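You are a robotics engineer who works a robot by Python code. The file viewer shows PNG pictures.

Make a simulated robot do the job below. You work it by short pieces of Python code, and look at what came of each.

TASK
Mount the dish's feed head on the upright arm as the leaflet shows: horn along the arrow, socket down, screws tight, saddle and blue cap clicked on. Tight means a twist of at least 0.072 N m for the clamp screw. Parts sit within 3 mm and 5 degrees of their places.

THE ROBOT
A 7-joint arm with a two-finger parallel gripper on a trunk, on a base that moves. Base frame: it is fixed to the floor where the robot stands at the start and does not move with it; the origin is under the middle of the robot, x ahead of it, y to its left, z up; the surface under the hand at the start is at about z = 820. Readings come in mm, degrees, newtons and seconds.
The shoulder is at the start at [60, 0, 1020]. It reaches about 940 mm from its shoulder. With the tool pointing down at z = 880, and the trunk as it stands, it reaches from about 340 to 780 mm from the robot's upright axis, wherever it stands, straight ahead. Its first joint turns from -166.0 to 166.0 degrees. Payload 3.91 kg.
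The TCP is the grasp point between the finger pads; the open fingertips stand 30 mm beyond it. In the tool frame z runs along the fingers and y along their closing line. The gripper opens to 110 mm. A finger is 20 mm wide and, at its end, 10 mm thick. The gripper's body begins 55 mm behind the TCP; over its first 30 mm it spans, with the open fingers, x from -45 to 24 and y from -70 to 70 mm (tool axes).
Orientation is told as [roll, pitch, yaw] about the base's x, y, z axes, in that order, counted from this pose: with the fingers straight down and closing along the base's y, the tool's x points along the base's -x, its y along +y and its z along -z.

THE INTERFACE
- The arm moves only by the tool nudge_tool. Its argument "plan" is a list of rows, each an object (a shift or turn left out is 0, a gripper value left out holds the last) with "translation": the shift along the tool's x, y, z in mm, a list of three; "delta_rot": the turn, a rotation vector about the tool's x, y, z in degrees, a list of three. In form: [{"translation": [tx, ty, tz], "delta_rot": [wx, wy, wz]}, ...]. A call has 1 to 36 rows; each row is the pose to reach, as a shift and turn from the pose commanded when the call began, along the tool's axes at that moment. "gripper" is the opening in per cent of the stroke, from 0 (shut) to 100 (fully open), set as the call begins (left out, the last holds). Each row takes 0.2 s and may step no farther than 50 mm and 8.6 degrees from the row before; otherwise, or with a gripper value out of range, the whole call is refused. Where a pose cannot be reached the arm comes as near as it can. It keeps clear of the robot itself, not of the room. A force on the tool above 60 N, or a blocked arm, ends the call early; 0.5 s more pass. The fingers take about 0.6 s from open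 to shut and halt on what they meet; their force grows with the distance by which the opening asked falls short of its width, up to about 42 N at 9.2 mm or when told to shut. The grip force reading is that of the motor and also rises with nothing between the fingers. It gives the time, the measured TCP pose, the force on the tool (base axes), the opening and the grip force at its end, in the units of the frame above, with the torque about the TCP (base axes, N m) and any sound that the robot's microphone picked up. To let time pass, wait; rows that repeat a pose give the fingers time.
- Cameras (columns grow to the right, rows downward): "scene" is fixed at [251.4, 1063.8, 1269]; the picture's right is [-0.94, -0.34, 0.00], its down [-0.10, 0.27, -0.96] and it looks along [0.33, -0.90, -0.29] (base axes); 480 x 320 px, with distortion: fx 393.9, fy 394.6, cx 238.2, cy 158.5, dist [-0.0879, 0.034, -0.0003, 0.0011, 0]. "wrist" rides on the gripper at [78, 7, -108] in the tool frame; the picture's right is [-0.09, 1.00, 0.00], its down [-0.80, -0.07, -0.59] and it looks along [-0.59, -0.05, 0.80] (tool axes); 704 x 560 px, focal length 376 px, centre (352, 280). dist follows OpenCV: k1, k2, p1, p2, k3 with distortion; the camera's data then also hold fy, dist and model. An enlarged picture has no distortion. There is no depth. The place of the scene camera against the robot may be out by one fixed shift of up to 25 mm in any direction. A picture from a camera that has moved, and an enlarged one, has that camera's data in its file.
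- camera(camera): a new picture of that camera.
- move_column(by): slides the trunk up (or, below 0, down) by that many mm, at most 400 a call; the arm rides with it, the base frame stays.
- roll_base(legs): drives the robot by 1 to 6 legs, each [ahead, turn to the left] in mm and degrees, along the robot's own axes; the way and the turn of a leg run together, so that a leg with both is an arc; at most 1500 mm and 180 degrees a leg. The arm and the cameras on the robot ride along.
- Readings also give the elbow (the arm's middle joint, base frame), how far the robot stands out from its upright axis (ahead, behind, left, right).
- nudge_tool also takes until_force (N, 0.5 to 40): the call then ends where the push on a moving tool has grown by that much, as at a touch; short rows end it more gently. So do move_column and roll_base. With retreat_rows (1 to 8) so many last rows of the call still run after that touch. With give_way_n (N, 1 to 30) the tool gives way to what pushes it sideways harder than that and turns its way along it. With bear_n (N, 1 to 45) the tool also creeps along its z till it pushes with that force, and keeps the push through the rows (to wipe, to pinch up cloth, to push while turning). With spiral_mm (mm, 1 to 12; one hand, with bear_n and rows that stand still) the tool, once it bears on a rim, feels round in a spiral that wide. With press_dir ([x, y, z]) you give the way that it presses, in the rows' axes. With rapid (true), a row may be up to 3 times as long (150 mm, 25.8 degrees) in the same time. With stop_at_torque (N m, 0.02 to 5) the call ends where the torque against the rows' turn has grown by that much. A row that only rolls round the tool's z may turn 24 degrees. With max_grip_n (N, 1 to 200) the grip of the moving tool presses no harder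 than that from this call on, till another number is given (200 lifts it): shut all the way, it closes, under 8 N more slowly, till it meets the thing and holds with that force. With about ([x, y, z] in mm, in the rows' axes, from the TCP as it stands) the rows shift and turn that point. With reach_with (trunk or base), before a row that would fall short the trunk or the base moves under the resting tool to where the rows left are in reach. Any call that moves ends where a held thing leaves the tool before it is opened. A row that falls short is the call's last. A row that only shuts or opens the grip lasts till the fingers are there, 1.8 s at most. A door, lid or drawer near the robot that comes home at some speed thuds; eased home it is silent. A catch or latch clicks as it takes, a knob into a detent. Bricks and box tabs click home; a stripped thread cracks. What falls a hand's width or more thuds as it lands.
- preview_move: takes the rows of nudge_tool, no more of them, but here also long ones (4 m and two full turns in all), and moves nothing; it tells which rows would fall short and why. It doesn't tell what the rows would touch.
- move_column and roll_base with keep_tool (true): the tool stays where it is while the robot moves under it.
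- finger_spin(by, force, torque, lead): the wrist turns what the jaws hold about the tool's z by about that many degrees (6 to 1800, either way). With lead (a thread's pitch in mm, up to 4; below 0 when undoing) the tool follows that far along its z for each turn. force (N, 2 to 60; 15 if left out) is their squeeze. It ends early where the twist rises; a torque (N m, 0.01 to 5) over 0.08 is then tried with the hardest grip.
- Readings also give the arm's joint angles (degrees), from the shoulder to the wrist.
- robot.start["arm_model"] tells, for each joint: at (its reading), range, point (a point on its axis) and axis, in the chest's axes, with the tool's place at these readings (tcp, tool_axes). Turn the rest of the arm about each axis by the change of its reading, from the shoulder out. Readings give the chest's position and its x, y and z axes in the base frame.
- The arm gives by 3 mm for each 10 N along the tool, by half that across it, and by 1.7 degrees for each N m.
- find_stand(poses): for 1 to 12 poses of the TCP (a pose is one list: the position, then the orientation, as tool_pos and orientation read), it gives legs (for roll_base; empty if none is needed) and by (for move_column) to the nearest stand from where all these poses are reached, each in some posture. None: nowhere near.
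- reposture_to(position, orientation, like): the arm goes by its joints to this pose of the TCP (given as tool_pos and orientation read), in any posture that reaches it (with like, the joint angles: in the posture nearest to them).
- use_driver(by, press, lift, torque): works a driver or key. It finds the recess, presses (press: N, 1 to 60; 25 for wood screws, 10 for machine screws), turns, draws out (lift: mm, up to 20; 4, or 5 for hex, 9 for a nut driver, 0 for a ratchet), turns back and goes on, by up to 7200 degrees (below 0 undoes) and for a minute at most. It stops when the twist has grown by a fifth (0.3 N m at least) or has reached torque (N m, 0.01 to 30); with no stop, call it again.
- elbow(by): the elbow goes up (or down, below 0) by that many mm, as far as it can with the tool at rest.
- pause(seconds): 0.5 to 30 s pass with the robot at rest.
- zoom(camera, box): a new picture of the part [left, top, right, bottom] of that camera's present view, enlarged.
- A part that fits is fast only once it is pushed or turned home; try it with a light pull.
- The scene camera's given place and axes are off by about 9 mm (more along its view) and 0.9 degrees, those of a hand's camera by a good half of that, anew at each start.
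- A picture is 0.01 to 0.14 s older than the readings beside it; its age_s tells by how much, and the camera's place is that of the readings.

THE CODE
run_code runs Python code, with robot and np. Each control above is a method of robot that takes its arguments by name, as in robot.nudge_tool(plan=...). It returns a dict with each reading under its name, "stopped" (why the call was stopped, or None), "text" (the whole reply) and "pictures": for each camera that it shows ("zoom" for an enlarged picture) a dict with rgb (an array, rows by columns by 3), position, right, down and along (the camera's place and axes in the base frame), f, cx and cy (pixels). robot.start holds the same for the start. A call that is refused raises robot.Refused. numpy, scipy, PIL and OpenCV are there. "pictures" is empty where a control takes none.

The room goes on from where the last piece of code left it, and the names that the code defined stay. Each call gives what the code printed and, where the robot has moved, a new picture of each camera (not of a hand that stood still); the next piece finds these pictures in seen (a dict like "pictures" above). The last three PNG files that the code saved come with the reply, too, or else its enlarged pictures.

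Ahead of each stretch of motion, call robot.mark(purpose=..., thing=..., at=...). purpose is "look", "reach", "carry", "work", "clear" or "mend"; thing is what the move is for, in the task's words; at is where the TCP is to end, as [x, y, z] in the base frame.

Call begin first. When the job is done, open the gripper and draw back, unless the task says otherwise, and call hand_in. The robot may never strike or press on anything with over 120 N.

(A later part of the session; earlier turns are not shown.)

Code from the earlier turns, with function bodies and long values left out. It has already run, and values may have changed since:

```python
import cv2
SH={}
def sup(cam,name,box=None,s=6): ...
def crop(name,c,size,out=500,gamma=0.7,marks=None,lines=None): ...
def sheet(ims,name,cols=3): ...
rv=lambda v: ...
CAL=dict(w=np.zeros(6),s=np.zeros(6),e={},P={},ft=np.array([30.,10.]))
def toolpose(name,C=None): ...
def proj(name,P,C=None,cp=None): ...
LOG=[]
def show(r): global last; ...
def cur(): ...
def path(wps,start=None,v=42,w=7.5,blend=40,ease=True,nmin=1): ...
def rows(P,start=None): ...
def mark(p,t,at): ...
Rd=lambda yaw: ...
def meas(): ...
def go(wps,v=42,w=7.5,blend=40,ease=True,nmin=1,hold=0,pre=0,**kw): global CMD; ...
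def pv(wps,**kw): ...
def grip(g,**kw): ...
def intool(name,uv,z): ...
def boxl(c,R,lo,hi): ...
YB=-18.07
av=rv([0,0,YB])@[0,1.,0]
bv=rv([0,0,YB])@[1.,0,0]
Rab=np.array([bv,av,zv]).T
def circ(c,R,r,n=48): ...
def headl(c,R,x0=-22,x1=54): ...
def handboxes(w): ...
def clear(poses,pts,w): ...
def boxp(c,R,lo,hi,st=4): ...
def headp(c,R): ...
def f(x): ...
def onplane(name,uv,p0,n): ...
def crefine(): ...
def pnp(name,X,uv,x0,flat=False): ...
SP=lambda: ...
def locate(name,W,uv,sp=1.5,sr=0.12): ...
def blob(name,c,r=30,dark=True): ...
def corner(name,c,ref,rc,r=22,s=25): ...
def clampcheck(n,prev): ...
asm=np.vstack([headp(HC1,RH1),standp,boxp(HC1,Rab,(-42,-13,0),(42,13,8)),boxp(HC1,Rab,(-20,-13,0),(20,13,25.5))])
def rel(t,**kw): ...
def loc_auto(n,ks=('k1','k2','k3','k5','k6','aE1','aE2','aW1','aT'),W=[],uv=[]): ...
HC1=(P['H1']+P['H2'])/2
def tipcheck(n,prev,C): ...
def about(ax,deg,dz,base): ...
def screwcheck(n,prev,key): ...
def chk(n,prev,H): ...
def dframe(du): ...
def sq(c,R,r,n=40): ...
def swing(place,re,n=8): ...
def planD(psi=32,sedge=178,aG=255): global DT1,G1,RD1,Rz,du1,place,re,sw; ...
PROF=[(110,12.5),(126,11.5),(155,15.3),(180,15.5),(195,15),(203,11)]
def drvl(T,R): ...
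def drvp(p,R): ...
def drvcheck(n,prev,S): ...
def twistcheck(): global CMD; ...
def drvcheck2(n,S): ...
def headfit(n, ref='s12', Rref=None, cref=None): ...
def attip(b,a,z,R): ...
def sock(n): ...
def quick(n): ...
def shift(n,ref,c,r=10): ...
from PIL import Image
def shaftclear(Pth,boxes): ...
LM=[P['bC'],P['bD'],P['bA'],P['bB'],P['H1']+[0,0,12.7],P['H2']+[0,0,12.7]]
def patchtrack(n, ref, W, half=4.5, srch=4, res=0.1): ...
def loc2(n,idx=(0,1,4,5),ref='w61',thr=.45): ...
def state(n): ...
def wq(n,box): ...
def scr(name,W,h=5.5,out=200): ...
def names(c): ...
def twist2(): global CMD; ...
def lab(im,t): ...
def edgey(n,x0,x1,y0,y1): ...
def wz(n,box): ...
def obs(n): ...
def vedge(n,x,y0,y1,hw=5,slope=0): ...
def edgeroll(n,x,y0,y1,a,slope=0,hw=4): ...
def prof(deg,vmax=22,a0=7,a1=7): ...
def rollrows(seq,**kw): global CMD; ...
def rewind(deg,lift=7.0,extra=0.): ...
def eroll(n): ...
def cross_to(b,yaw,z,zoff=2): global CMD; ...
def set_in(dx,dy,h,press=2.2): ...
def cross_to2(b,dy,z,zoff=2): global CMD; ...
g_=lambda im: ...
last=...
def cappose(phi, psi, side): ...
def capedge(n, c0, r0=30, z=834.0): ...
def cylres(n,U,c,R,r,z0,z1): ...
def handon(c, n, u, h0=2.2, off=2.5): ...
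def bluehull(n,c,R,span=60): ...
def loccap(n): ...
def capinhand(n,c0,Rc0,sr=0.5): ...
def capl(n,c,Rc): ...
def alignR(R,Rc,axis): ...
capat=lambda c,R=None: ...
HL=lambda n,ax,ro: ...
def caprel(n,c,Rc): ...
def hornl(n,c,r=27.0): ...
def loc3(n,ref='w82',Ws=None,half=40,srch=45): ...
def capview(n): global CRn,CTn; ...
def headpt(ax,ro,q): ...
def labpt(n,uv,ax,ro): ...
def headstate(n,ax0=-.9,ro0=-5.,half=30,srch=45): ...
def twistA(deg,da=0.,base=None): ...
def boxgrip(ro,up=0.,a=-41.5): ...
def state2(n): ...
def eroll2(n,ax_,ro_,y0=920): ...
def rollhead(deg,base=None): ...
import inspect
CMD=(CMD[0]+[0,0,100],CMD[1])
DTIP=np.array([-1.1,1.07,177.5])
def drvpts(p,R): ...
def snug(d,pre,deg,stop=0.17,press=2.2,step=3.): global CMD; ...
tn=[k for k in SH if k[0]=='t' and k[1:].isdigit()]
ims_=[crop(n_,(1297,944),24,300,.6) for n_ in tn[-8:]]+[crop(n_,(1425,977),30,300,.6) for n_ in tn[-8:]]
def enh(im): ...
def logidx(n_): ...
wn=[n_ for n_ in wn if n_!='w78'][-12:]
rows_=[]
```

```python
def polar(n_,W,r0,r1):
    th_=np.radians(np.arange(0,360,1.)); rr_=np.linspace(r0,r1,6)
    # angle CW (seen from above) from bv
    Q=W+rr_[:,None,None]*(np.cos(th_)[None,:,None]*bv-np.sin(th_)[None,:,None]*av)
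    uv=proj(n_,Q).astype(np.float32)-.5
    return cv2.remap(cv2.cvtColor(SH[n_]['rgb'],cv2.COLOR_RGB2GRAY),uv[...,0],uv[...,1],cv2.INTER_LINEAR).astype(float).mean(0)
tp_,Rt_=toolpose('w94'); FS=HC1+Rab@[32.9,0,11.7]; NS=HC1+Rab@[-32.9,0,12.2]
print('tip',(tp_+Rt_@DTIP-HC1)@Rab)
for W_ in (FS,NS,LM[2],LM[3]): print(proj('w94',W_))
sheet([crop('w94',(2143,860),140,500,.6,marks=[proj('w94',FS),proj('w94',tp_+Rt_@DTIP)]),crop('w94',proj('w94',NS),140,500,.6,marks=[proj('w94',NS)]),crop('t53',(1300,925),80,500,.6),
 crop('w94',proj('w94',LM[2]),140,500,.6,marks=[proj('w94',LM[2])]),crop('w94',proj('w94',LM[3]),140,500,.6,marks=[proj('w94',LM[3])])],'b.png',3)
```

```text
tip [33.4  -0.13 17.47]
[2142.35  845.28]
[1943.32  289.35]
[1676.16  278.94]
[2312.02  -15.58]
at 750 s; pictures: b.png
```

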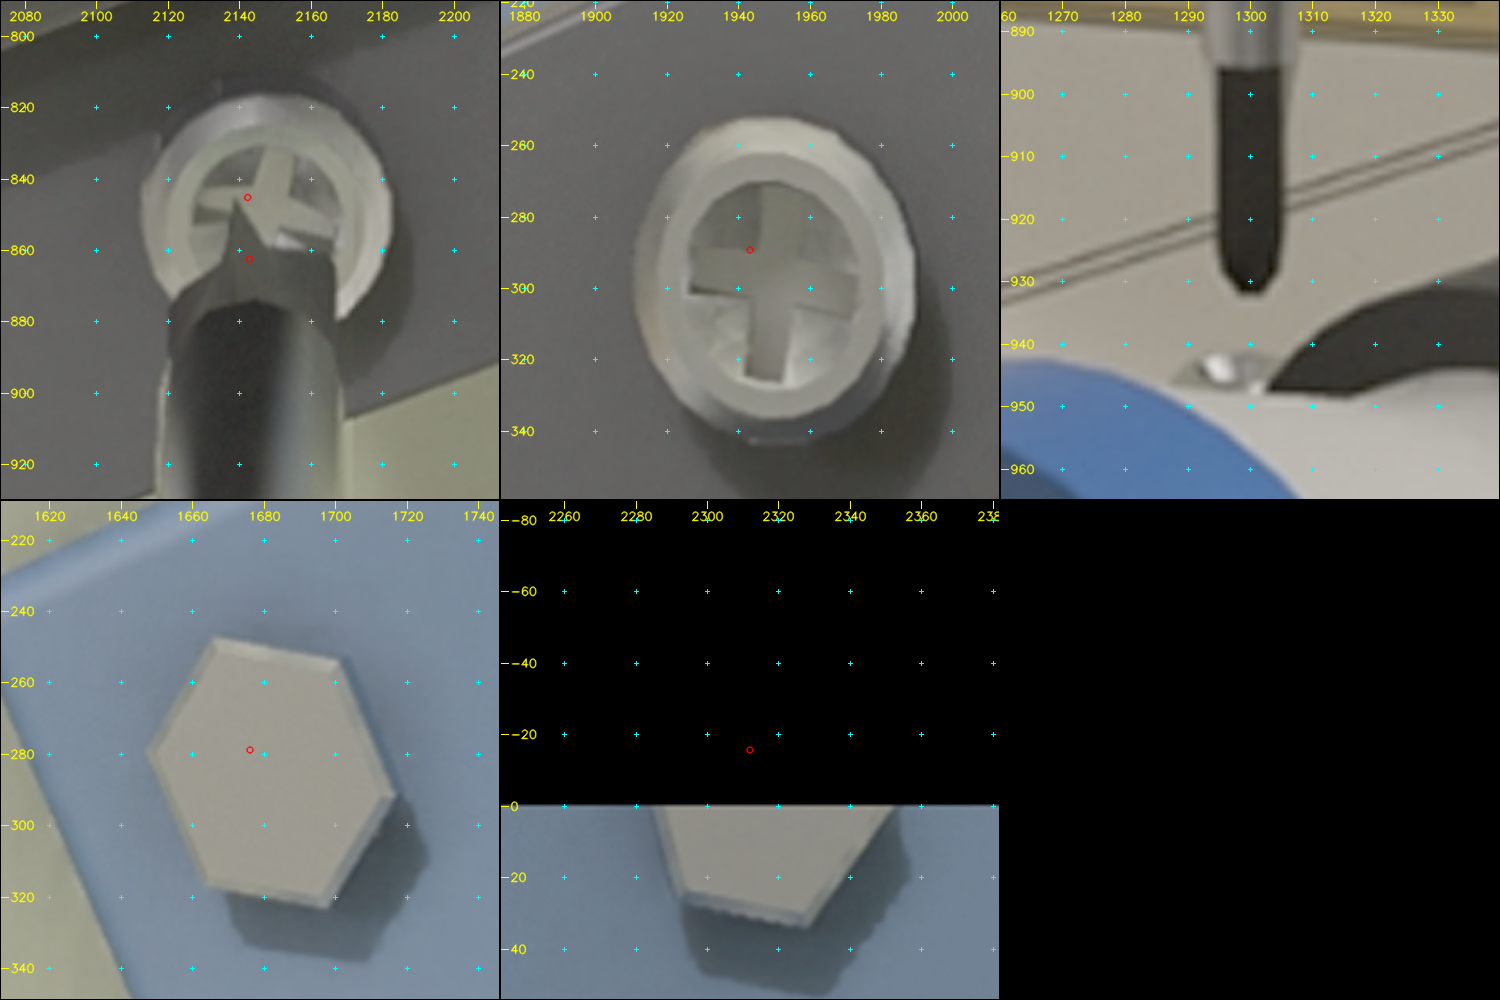

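```python
locate('w94',[FS,NS,LM[2]],[(2147.3,852),(1949.3,299),(1682,284.5)],sp=2,sr=.2)
tp_,Rt_=toolpose('w94'); d_=(FS-(tp_+Rt_@DTIP))@Rt_; print('screw - tip, tool axes',d_)
assert np.abs(d_[:2]).max()<2
pl=[dict(translation=[float(d_[0]),float(d_[1]),0.8],delta_rot=[0,0,float(a)]) for a in prof(-67,a0=12,a1=9)]
mark('mend','far clamp screw',attip(32.9,0,15.7,Rd(33))[0])
r=show(robot.nudge_tool(plan=pl,about=[float(x) for x in DTIP]))
Rn_=CMD[1]@rv([0,0,-67]); CMD=(CMD[0]+CMD[1]@(DTIP+[d_[0],d_[1],.8])-Rn_@DTIP,Rn_); print(CMD[0],meas()[0])
def look(n_,t_,S_,O_):
    sup('wrist',n_,[240,0,480,180]); CAL['e'][n_]=np.zeros(6); quick(t_); state2(t_); print(eroll2(t_,-1.2,0,y0=930))
    tp_,Rt_=toolpose(n_); print('tip',(tp_+Rt_@DTIP-HC1)@Rab,[proj(n_,W_) for W_ in (S_,O_)])
    sheet([crop(n_,(2143,860),140,500,.6,marks=[proj(n_,S_),proj(n_,tp_+Rt_@DTIP)]),crop(n_,proj(n_,O_),140,500,.6,marks=[proj(n_,O_)]),crop(t_,(1300,925) if (S_-HC1)@bv>0 else (1428,960),80,500,.6)],'b.png',3)
look('w95','t54',FS,NS)
```

```text
locate [-1.08  0.34  0.31 -0.08  0.02 -0.01] res [-0.1  0.1  0.1 -0.1 -0.1  0.1]
screw - tip, tool axes [-0.46  0.56  6.07]
t: 752.0
tool_pos: [601.2, 212.5, 1173.3]
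orientation: [0.1, -0.1, 32.8]
force: [0.0, -0.6, -0.9]
ft_torque: [0.01, 0.01, 0.0]
width: 32.6
grip_force: 42.5
joint angles: [-32.4, 32.4, -18.3, 70.5, 10.0, 78.7, -17.9]
elbow: [264.2, 116.0, 1410.4]
joints allow a turn about the tool's z of: [210.0, -170.0]
robot x, y, heading: [1.6, -2.4, 0.2]
chest position: [-0.2, 0.5, 1108.4]
[ 599.9   214.02 1173.08] [ 601.09  212.87 1173.47]
t54 t 752.0 socket edge 1438.78 far top 941.43 near top 974.03
(0.35, 0.04, [1492.9, 1491.2])
tip [34.77  0.05 16.68] [array([2152.96,  840.69]), array([2563.4 ,  443.85])]
at 752 s; pictures: scene, wrist, b.png
```

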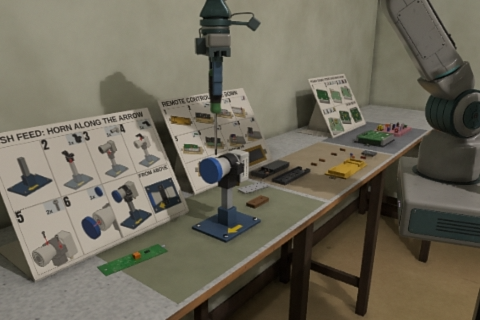

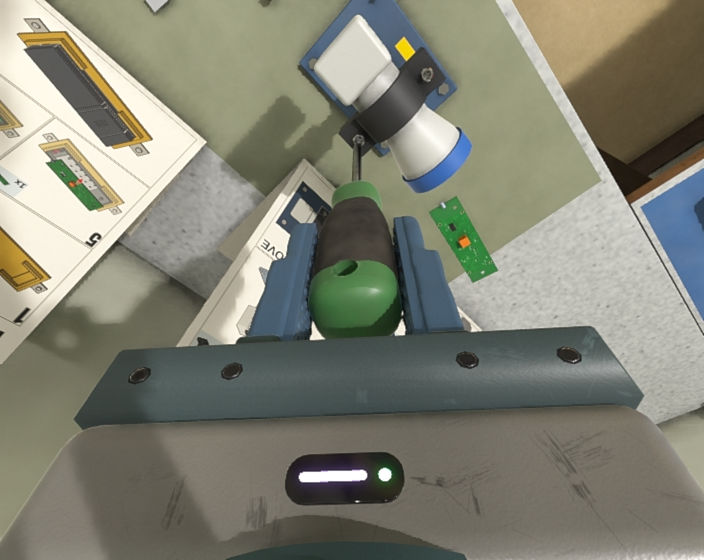

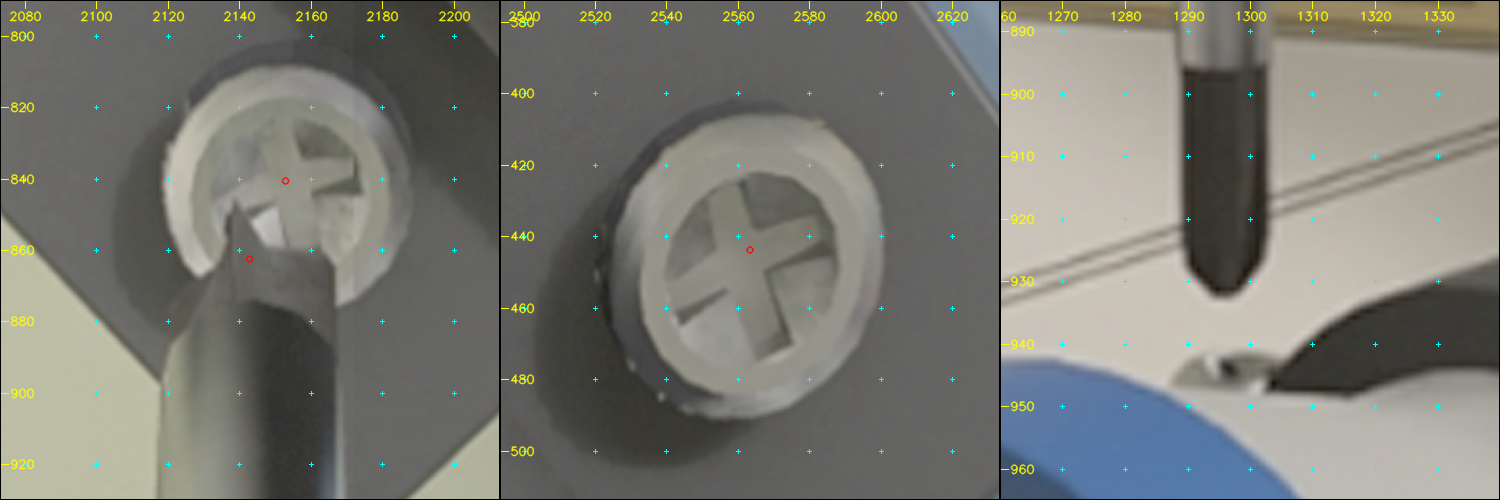

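```python
locate('w95',[FS,NS],[(2154,844),(2563.8,449)],sp=2,sr=.2)
tp_,Rt_=toolpose('w95'); d_=(FS-(tp_+Rt_@DTIP))@Rt_; print('screw - tip, tool axes',d_)
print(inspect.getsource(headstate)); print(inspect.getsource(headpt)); print(HL)
def topv(n_,z,a0=-70,a1=75,b0=-45,b1=45,k=8):
    A_,B_=np.meshgrid(np.arange(a0,a1,1/k),np.arange(b0,b1,1/k)); Q=HC1+A_[...,None]*av+B_[...,None]*bv+np.array([0,0,z])
    uv=proj(n_,Q).astype(np.float32)-.5; o=cv2.remap(SH[n_]['rgb'],uv[...,0],uv[...,1],cv2.INTER_LINEAR)
    for a in range(a0,a1,10): 
        cv2.line(o,(int((a-a0)*k),0),(int((a-a0)*k),o.shape[0]),(0,255,255),1); cv2.putText(o,str(a),(int((a-a0)*k)+2,12),0,.45,(255,0,0),1)
    return o
Image.fromarray(np.vstack([topv(n_,0,b0=-36,b1=36,k=7) for n_ in ('w93','w94','w95')])).save('a.png')
sheet([crop(n_,(1420,1040),220,600,.6) for n_ in ('t52','t54')],'b.png',2)
def shf(a,b,box):
    x0,y0,x1,y1=box; A=cv2.cvtColor(SH[a]['rgb'],cv2.COLOR_RGB2GRAY)[y0:y1,x0:x1].astype(np.float32); B=cv2.cvtColor(SH[b]['rgb'],cv2.COLOR_RGB2GRAY)[y0:y1,x0:x1].astype(np.float32)
    M=np.eye(2,3,dtype=np.float32); c,M=cv2.findTransformECC(A,B,M,cv2.MOTION_TRANSLATION,(3,100,1e-6),None,3); return M[:,2].round(2),round(c,3)
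for nm_,bx in dict(cap=(1185,960,1260,1090),saddle=(1300,1100,1400,1160),boxr=(1470,930,1505,1080),leaf=(1200,880,1280,935)).items():
    print(nm_,[shf('t52',b_,bx) for b_ in ('t51','t53','t54')])
```

```text
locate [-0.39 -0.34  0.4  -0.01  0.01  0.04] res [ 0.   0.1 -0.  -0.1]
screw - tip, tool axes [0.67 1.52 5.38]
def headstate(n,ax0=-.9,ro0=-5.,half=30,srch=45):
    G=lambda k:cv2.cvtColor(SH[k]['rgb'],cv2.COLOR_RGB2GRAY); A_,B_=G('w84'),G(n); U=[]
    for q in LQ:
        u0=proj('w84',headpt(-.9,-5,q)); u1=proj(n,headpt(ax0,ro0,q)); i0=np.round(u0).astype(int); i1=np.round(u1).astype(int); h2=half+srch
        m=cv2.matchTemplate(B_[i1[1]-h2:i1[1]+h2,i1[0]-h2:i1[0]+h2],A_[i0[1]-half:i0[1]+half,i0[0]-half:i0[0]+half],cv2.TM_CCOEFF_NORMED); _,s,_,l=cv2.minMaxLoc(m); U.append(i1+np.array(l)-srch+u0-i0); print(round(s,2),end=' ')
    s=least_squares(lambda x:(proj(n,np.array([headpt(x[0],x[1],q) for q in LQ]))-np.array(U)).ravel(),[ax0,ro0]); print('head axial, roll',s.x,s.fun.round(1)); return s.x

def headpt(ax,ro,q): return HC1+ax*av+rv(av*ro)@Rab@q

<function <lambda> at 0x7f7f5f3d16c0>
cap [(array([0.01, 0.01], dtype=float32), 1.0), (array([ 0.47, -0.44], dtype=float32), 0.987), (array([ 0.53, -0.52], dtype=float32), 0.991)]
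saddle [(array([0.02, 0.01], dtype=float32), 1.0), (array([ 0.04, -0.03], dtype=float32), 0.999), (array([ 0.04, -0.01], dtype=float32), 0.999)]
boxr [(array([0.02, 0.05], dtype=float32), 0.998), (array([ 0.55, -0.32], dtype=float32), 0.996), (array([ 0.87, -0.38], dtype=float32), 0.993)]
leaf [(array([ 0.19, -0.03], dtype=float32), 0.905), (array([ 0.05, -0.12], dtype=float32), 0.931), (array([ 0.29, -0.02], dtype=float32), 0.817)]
at 752 s; pictures: a.png, b.png
```

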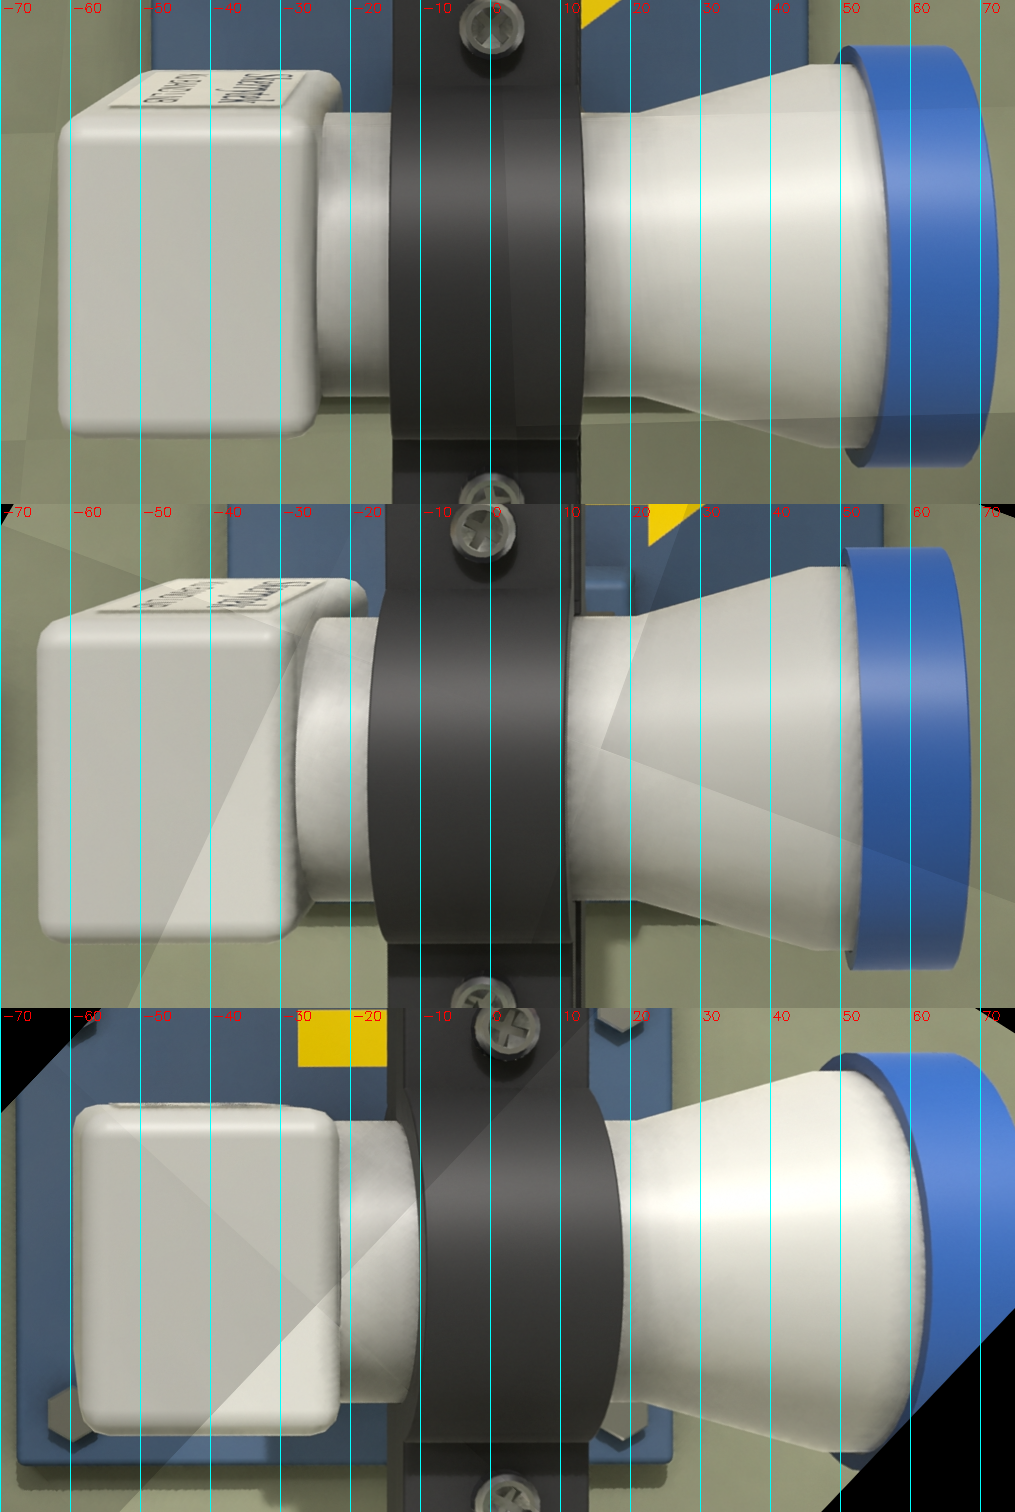

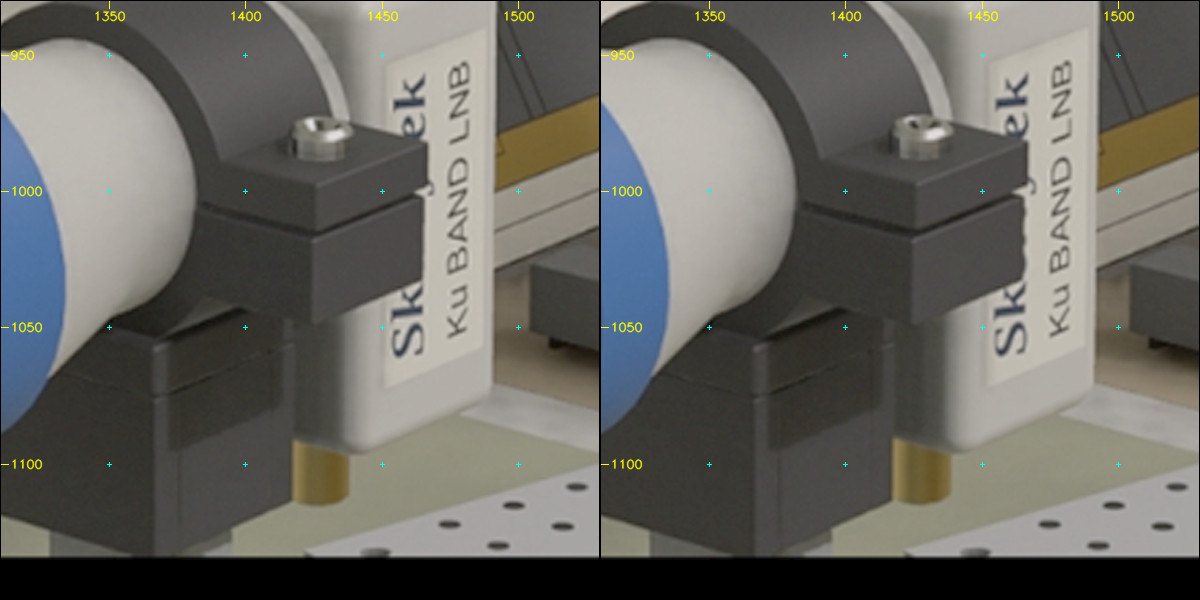

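```python
for n_ in tn:
    if 8<=int(n_[1:])<=47:
        try:
            s_,c_=shf('t46',n_,(1225,975,1330,1085)); print(n_,s_,c_,'axial %.2f'%(-0.9-s_[0]/1.55), 'roll',eroll2(n_,-.9-s_[0]/1.55,-2,y0=930)[0])
        except Exception as e: print(n_,'fail')
print(PROF)
```

```text
t8 [ 0.17 -0.07] 0.997 axial -1.01 roll 0.42
t9 [ 0.15 -0.26] 0.994 axial -1.00 roll 4.25
t10 [ 0.1  -0.22] 0.995 axial -0.96 roll 4.48
t11 [-0.01 -0.24] 0.996 axial -0.89 roll 4.89
t12 [ 0.8  -0.46] 0.987 axial -1.42 roll 5.02
t13 [ 0.42 -0.43] 0.975 axial -1.17 roll 1.14
t14 [ 1.01 -0.87] 0.999 axial -1.55 roll 4.62
t15 [ 0.74 -0.84] 0.999 axial -1.38 roll -0.4
t16 [ 0.4  -0.64] 0.989 axial -1.16 roll 4.88
t17 [-3.94  0.96] 0.998 axial 1.64 roll 2.5
t18 [-4.38  1.1 ] 0.993 axial 1.93 roll 0.25
t19 [-1.98  1.4 ] 0.991 axial 0.38 roll -3.85
t20 [-1.27  2.01] 0.992 axial -0.08 roll -0.14
t21 [-2.32  3.2 ] 0.991 axial 0.60 roll -0.77
t23 [-4.41  1.22] 0.991 axial 1.95 roll 5.41
t24 [-4.91  1.35] 0.995 axial 2.27 roll 5.22
t25 [-4.83  1.54] 0.999 axial 2.22 roll 1.3
t26 [-5.05  1.59] 0.999 axial 2.36 roll 1.16
t27 [-5.18  1.61] 0.997 axial 2.44 roll 1.24
t28 [-4.75  1.45] 0.994 axial 2.16 roll 4.87
t29 [-4.84  1.43] 0.992 axial 2.22 roll 0.59
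t30 [-5.08  1.24] 0.996 axial 2.38 roll 4.82
t31 [-1.81  0.03] 0.999 axial 0.27 roll -3.66
t32 [0.1  0.31] 0.993 axial -0.96 roll -0.46
t33 [-0.53  0.36] 0.995 axial -0.56 roll -1.16
t34 [-0.86  0.31] 0.996 axial -0.35 roll -1.24
t35 [-1.74  0.28] 0.993 axial 0.22 roll -1.52
t36 [-1.78  0.27] 0.996 axial 0.25 roll -1.37
t37 [-0.13  0.54] 0.992 axial -0.82 roll -3.82
t38 [0.14 0.52] 0.992 axial -0.99 roll -3.99
t39 [0.08 0.5 ] 0.991 axial -0.95 roll -3.95
t40 [-0.54  0.17] 0.998 axial -0.55 roll -4.96
t41 [-0.46  0.18] 0.985 axial -0.60 roll -4.95
t42 [-0.29  0.12] 0.989 axial -0.71 roll -4.94
t43 [-0.2   0.14] 0.998 axial -0.77 roll -5.02
t44 [-0.28  0.16] 0.996 axial -0.72 roll -4.91
t45 [-0.16  0.14] 0.997 axial -0.80 roll -5.07
t46 [0. 0.] 1.0 axial -0.90 roll -3.08
t47 [-0.01 -0.01] 0.998 axial -0.89 roll -5.19
[(110, 12.5), (126, 11.5), (155, 15.3), (180, 15.5), (195, 15), (203, 11)]
at 752 s; pictures: none, as the robot has not moved
```

```python
RP=Rd(YB); FARH=CMD
wP=[attip(38,-4,30,Rd(27)),attip(36,-82,24,Rd(5)),attip(0,-86,-60,RP),attip(0,-78,-101,RP)]
ps_=path(wP,CMD,v=5,w=2,blend=22)
def drvpts(p,R):
    s_=np.arange(0,205,3.); rr_=np.where(s_<95,3.2,np.interp(s_,[95,110,126,155,205],[12,13.5,12.5,16.5,16.5])); return p+R@DTIP-np.outer(s_,R[:,2]), rr_
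def boxd(q,lo,hi): return np.linalg.norm(np.maximum(np.maximum(np.array(lo)-q,q-np.array(hi)),0),axis=-1)
BXS=[((-22,-59.5,-50),(22,-24,22)),((-25,-14,-25),(25,14,26)),((-43,-14,-20),(43,14,8)),((-32,20,-32),(32,68,32))]
def dclear(ps_):
    o=[]
    for p_,R_ in ps_:
        q_,rr_=drvpts(p_,R_); q_=(q_-HC1)@Rab; o.append(min((boxd(q_,*b_)-rr_).min() for b_ in BXS))
    return np.round(o,1)
print(dclear(ps_)); print(clear(ps_,asm,33)); pv(wP,v=20,blend=22)
```

```text
[ 6.   7.2  8.4  9.1  9.5 10.2 12.3 13.4 13.1 12.9 12.6 12.4 12.2 11.9 12.  13.2 15.2 17.5 19.3 20.4 20.9 20.8 20.7 20.7 20.9 21.1 21.4 21.6 21.8 22.  22.2
 22.4 22.5 21.7 18.6 15.9 13.6 12.  10.8  9.4  8.1  7.   6.   5.4  5.1]
[106.08 142.64 149.86 211.08  45.26  64.07  24.58  51.58]
13 every row is in reach
at 752 s; pictures: scene, wrist
```

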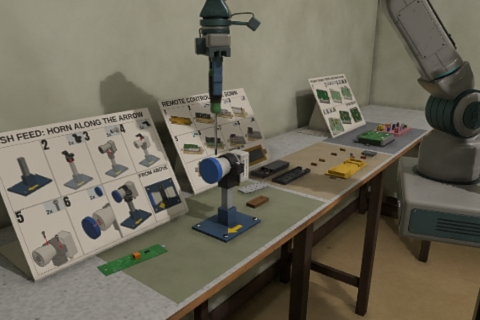

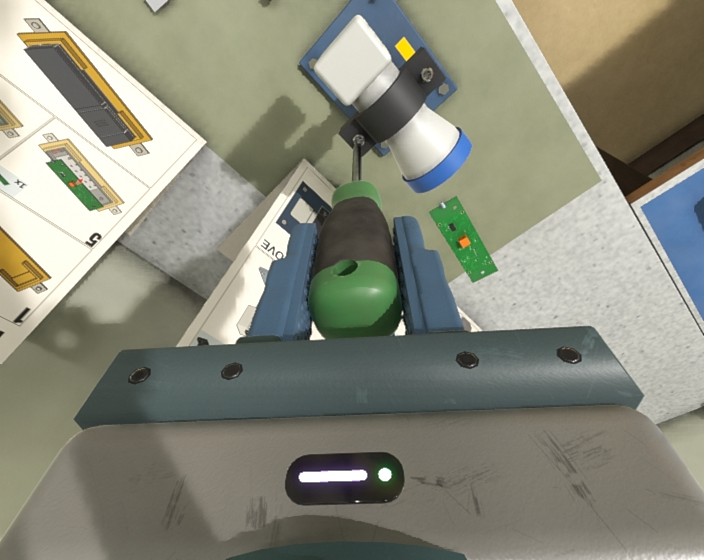

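```python
mark('mend','feed head, to centre it in the clamp',wP[-1][0])
r=go(wP,v=20,blend=22,hold=1)
sup('wrist','w96',[240,60,560,280]); CAL['e']['w96']=np.zeros(6)
def hstate(t_):
    quick(t_); s_,c_=shf('t52',t_,(1185,960,1260,1090)); ax=-1.35-s_[0]/1.6
    print(t_,'t',last['t'],s_,'axial %.2f'%ax,'roll',eroll2(t_,ax,0,y0=930)); return ax
hstate('t55')
sheet([crop('w96',(2250,1050),700,700,.6),crop('t55',(1470,1000),200,700,.6)],'b.png',2)
```

```text
rows 14
t: 755.1
tool_pos: [541.8, 149.1, 1056.1]
orientation: [0.1, 0.1, -17.9]
force: [0.6, 0.2, -1.0]
ft_torque: [0.02, -0.02, -0.01]
width: 32.6
grip_force: 41.7
joint angles: [-38.5, 28.3, -28.2, 99.8, 15.9, 55.9, 21.9]
elbow: [233.7, 115.2, 1428.9]
joints allow a turn about the tool's z of: [190.0, -260.0]
robot x, y, heading: [1.6, -2.4, 0.2]
chest position: [-0.3, 0.5, 1108.7]
aim [ 542.71  150.68 1055.86] [  0.     0.   -18.07] meas [ 542.99  150.13 1056.5 ] [  0.08   0.14 -17.85]
t55 t 755.1 [ 0.64 -0.68] axial -1.75 roll (0.35, 0.04, [1492.9, 1491.2])
at 755 s; pictures: scene, wrist, b.png
```

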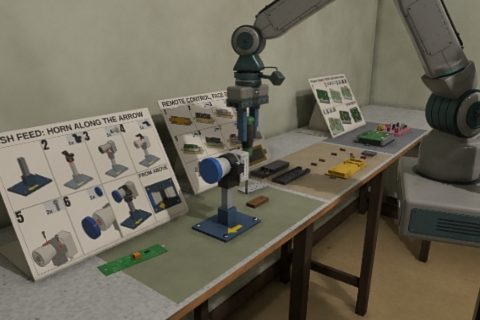

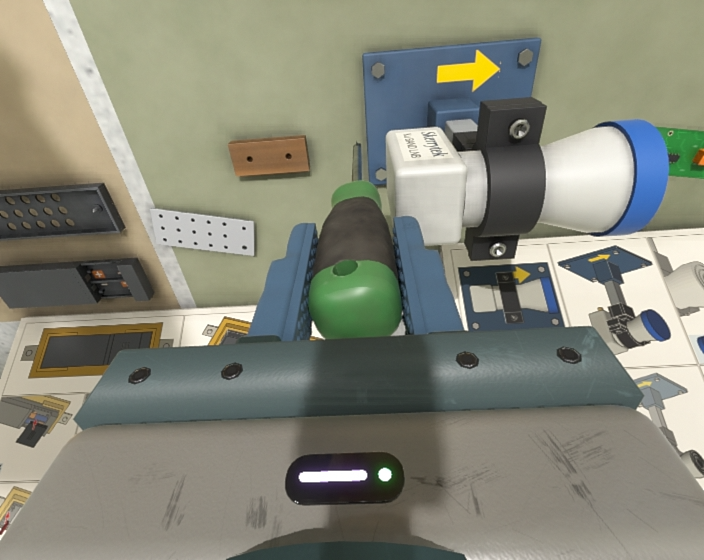

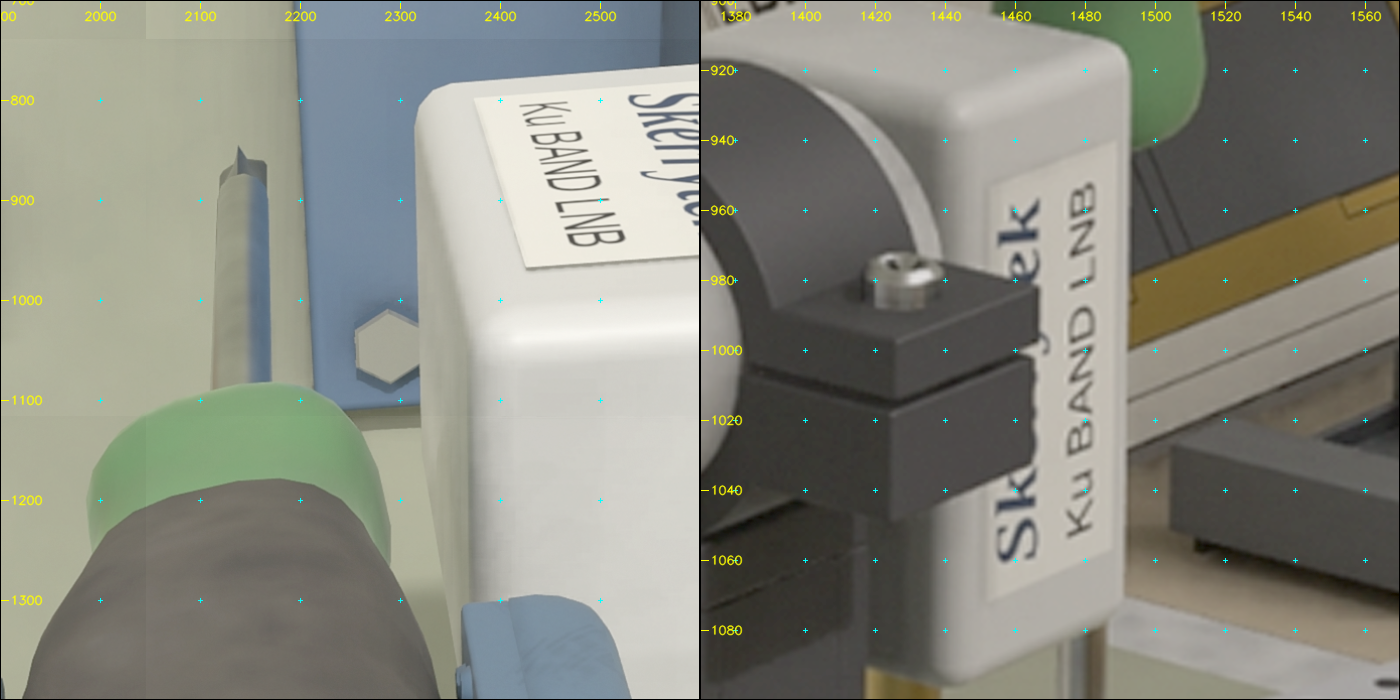

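```python
P0_=CMD
mark('mend','feed head, to centre it in the clamp',P0_[0]+8.5*av)
r=go([(P0_[0]+8.5*av,RP)],v=3,blend=1,until_force=14)
hstate('t56')
```

```text
rows 5
t: 756.4
tool_pos: [546.2, 155.8, 1055.5]
orientation: [-0.5, 0.2, -18.0]
force: [-1.5, -5.5, -0.9]
ft_torque: [-0.38, 0.12, -0.04]
width: 32.6
grip_force: 41.6
joint angles: [-39.1, 29.1, -28.2, 98.7, 15.5, 56.6, 23.0]
elbow: [240.8, 121.1, 1425.3]
joints allow a turn about the tool's z of: [180.0, -260.0]
robot x, y, heading: [1.6, -2.4, 0.2]
chest position: [-0.4, 0.2, 1108.7]
aim [ 545.34  158.76 1055.86] [  0.     0.   -18.07] meas [ 545.72  155.95 1055.11] [ -0.57   0.23 -17.93]
t56 t 756.4 [ 0.52 -0.5 ] axial -1.67 roll (0.38, 0.04, [1492.9, 1491.2])
at 757 s; pictures: scene, wrist, 2660_zoom.png
```

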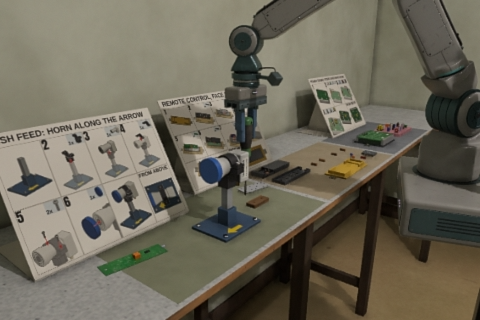

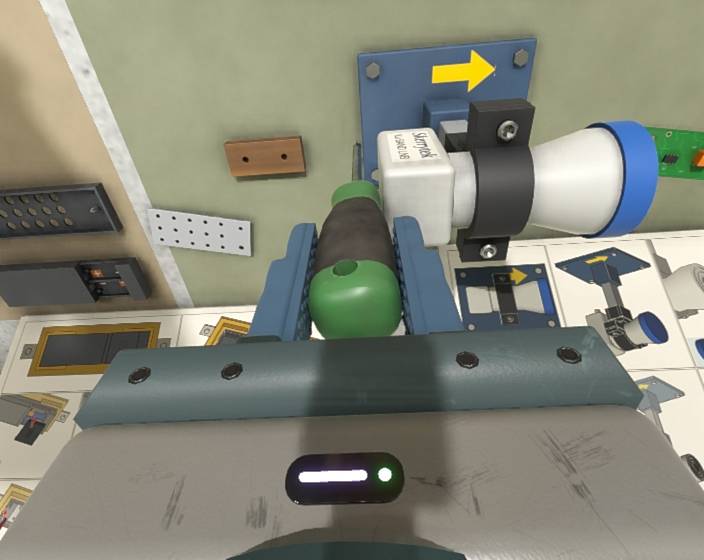

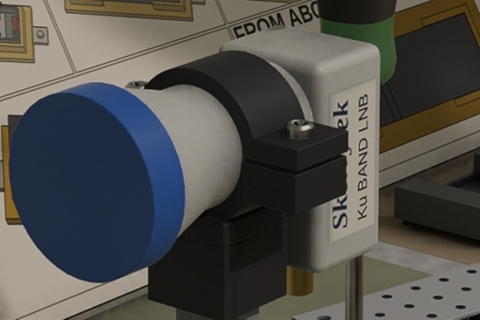

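```python
mark('mend','feed head, to centre it in the clamp',P0_[0]+12.5*av)
r=go([(P0_[0]+12.5*av,RP)],v=2,blend=1,ease=False)
hstate('t57')
```

```text
rows 2
t: 757.4
tool_pos: [545.7, 156.1, 1055.9]
orientation: [-1.0, 0.2, -18.1]
force: [-3.3, -9.0, -1.8]
ft_torque: [-0.69, 0.25, -0.05]
width: 32.6
grip_force: 42.0
joint angles: [-39.4, 29.5, -28.4, 98.2, 15.2, 57.0, 23.8]
elbow: [237.3, 124.8, 1424.4]
joints allow a turn about the tool's z of: [180.0, -260.0]
robot x, y, heading: [1.6, -2.4, 0.2]
chest position: [0.4, 0.0, 1108.0]
aim [ 546.58  162.57 1055.86] [  0.     0.   -18.07] meas [ 546.47  156.94 1054.89] [ -1.11   0.22 -18.13]
t57 t 757.4 [ 0.43 -0.32] axial -1.62 roll (0.33, 0.06, [1492.3, 1490.5])
at 758 s; pictures: scene, wrist, 2664_zoom.png
```

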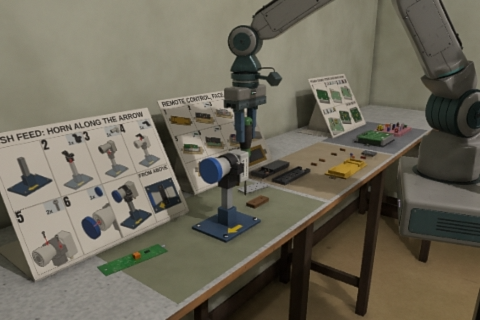

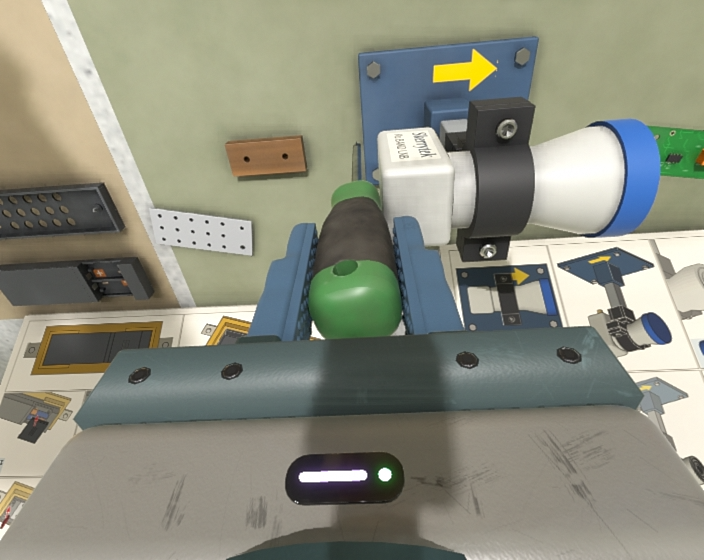

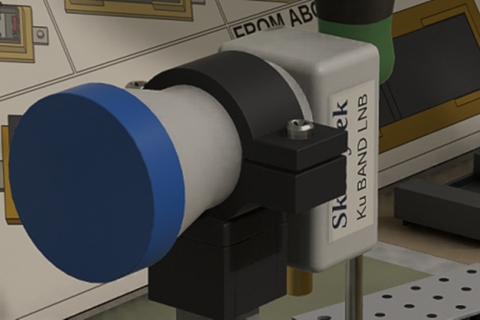

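```python
mark('mend','feed head, to centre it in the clamp',P0_[0]+10*av)
r=go([(P0_[0]+18.5*av,RP)],v=1.5,blend=1,ease=False)
hstate('t58')
```

```text
rows 5
t: 759.1
tool_pos: [548.4, 160.5, 1055.3]
orientation: [-1.4, 0.2, -18.1]
force: [-3.8, -10.6, -2.6]
ft_torque: [-0.83, 0.25, -0.06]
width: 32.9
grip_force: 42.0
joint angles: [-39.8, 30.0, -28.3, 97.3, 15.0, 57.5, 24.5]
elbow: [239.4, 128.0, 1420.8]
joints allow a turn about the tool's z of: [180.0, -260.0]
robot x, y, heading: [1.6, -2.4, 0.2]
chest position: [0.6, -0.2, 1108.0]
aim [ 548.45  168.27 1055.86] [  0.     0.   -18.07] meas [ 548.43  162.02 1055.47] [ -1.41   0.19 -18.11]
t58 t 759.1 [-6.47  3.14] axial 2.69 roll (-0.2, 0.06, [1485.6, 1483.0])
at 759 s; pictures: scene, wrist, 2668_zoom.png
```

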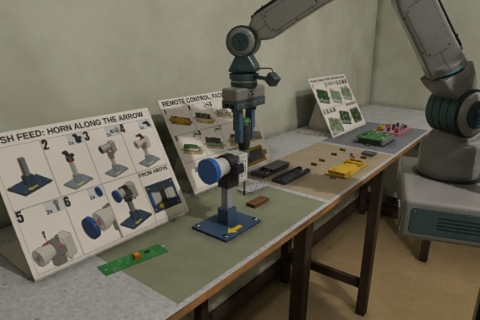

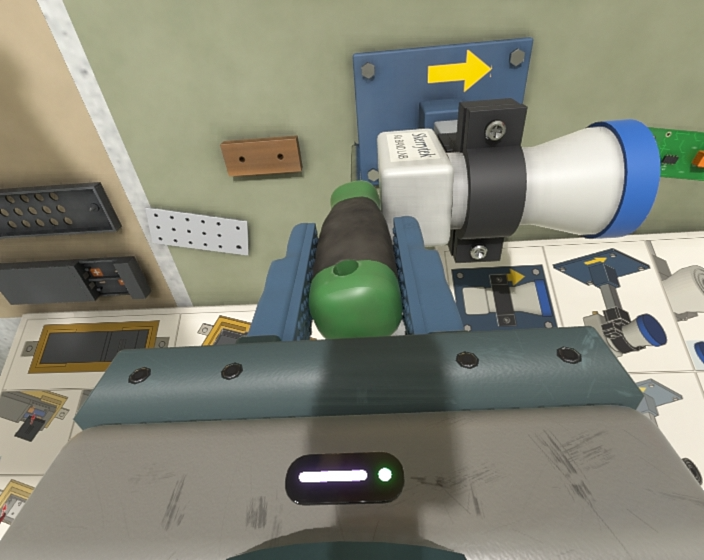

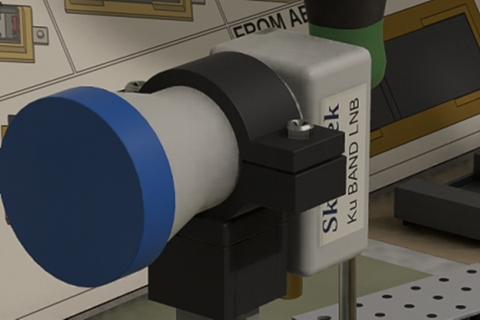

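```python
BXS=[((-22,-55.5,-50),(22,-19,22)),((-25,-14,-25),(25,14,26)),((-43,-14,-25),(43,14,13)),((-32,20,-32),(32,73,32))]
wQ=[attip(0,-82,-101,RP),attip(-68,-72,-100,RP),attip(-68,100,-100,RP),attip(0,104,-99,RP),attip(0,90,-99,RP)]
ps_=path(wQ,CMD,v=6,w=2,blend=40); dc=dclear(ps_); print(dc); print(clear(ps_,asm,33))
assert dc[6:].min()>2.5
mark('mend','feed head, to centre it in the clamp',wQ[-1][0])
r=go(wQ,v=24,blend=40,hold=1)
sup('wrist','w97',[120,60,440,280]); CAL['e']['w97']=np.zeros(6)
hstate('t59')
sheet([crop('w97',(1950,1150),800,700,.6),crop('t59',(1330,1000),300,700,.6)],'b.png',2)
```

```text
[-7.1 -2.4  3.5  7.7  9.2  9.6  9.4  9.6 10.9 13.2 16.  18.9 21.8 24.4 26.9 29.2 27.8 23.9 20.1 16.5 13.7 12.  11.6 11.6 11.6 11.6 11.6 11.7 13.  15.4 18.8
 22.3 22.3 22.3 22.3 22.3 21.8 20.9 20.1 19.5 18.9 18.1 17.2 16.3 15.7 15.6 15.8 15.9 15.8 15.3 13.9  9.5  5.5  3.6]
[105.73 140.86 148.13 210.65  21.39  48.38  24.58  51.12]
rows 16
t: 762.7
tool_pos: [595.2, 307.2, 1057.1]
orientation: [0.3, 0.1, -17.9]
force: [1.1, 1.1, -0.3]
ft_torque: [-0.01, -0.02, 0.0]
width: 32.9
grip_force: 41.9
joint angles: [-43.4, 43.6, -23.8, 71.9, 17.7, 67.9, 36.7]
elbow: [279.9, 184.0, 1360.9]
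joints allow a turn about the tool's z of: [150.0, -240.0]
robot x, y, heading: [1.6, -2.4, 0.2]
chest position: [0.2, -0.7, 1109.5]
aim [ 594.82  310.4  1057.86] [  0.     0.   -18.07] meas [ 594.27  307.7  1056.61] [  0.2    0.08 -17.93]
t59 t 762.7 [22.86 68.2 ] axial -15.64 roll (0.07, 2.64, [1513.4, 1510.7])
at 763 s; pictures: scene, wrist, b.png
```

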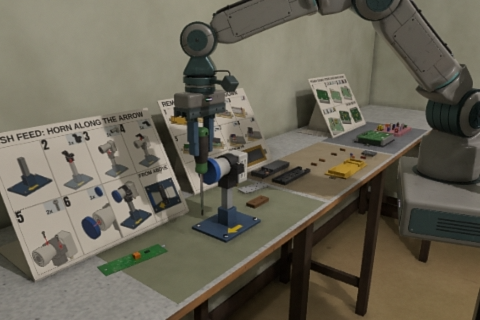

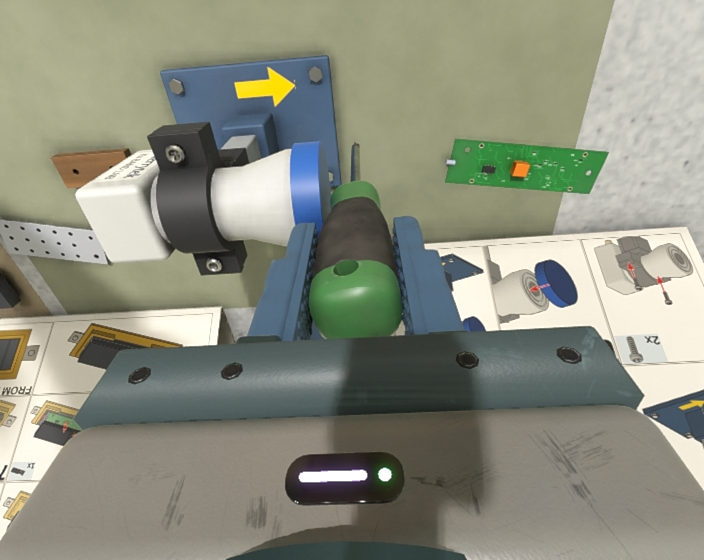

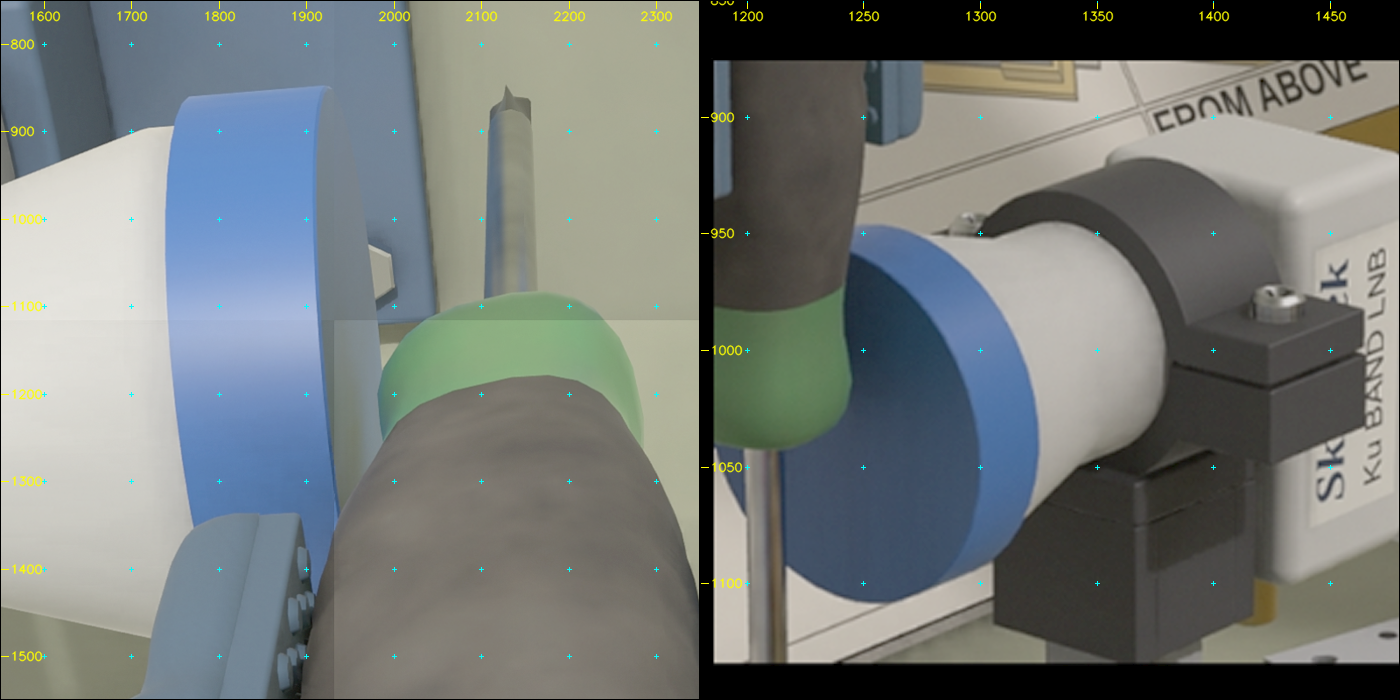

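```python
def hstate(t_,ax0=0.,new=True):
    if new: quick(t_)
    ax=ax0
    for it in range(2):
        ro,res,(e0,e1)=eroll2(t_,ax,0,y0=930)
        f=lambda a:proj(t_,headpt(a,0,[-21.3,-56.6,0]))
        k=f(1)[0]-f(0)[0]; y=f(ax)[1]; e=e0+(e1-e0)*(y-930)/136
        ax=-1.35+(e-EREF)/k
    print(t_,'t',last['t'],'axial %.2f roll %.2f (res %.2f) edge %.2f k %.2f'%(ax,ro,res,e,k)); return ax,ro
y_=proj('t52',headpt(-1.35,0,[-21.3,-56.6,0]))[1]; EREF=1492.0-1.6*(y_-930)/136
for n_,a_ in (('t52',-1.3),('t55',-1.8),('t57',-1.6),('t58',3),('t59',3)): hstate(n_,a_,False)
P0_=CMD
mark('mend','feed head, to centre it in the clamp',P0_[0]-6*av)
r=go([(P0_[0]-11*av,RP)],v=3,blend=1,hold=2)
hstate('t60',3)
```

```text
t52 t 762.7 axial -1.35 roll 0.37 (res 0.05) edge 1491.61 k -1.47
t55 t 762.7 axial -1.95 roll 0.35 (res 0.04) edge 1492.49 k -1.47
t57 t 762.7 axial -1.52 roll 0.33 (res 0.06) edge 1491.86 k -1.47
t58 t 762.7 axial 3.19 roll -0.20 (res 0.06) edge 1484.91 k -1.47
t59 t 762.7 axial 4.24 roll -0.64 (res 0.09) edge 1483.36 k -1.47
rows 8
t: 764.4
tool_pos: [593.1, 304.2, 1057.2]
orientation: [1.4, 0.0, -17.7]
force: [3.1, 9.5, -2.5]
mean force: [2.86, 9.34, -3.06]
ft_torque: [0.52, -0.13, 0.0]
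width: 32.9
grip_force: 41.6
joint angles: [-43.1, 42.2, -23.5, 74.2, 18.2, 66.3, 35.7]
elbow: [279.0, 180.3, 1367.3]
joints allow a turn about the tool's z of: [160.0, -250.0]
robot x, y, heading: [1.6, -2.4, 0.3]
chest position: [0.1, 1.5, 1108.0]
aim [ 591.41  299.94 1057.86] [  0.     0.   -18.07] meas [ 593.74  304.2  1058.45] [  1.31   0.   -17.74]
t60 t 764.4 axial 3.92 roll -0.71 (res 0.07) edge 1483.84 k -1.47
at 765 s; pictures: scene, wrist, 2686_zoom.png
```

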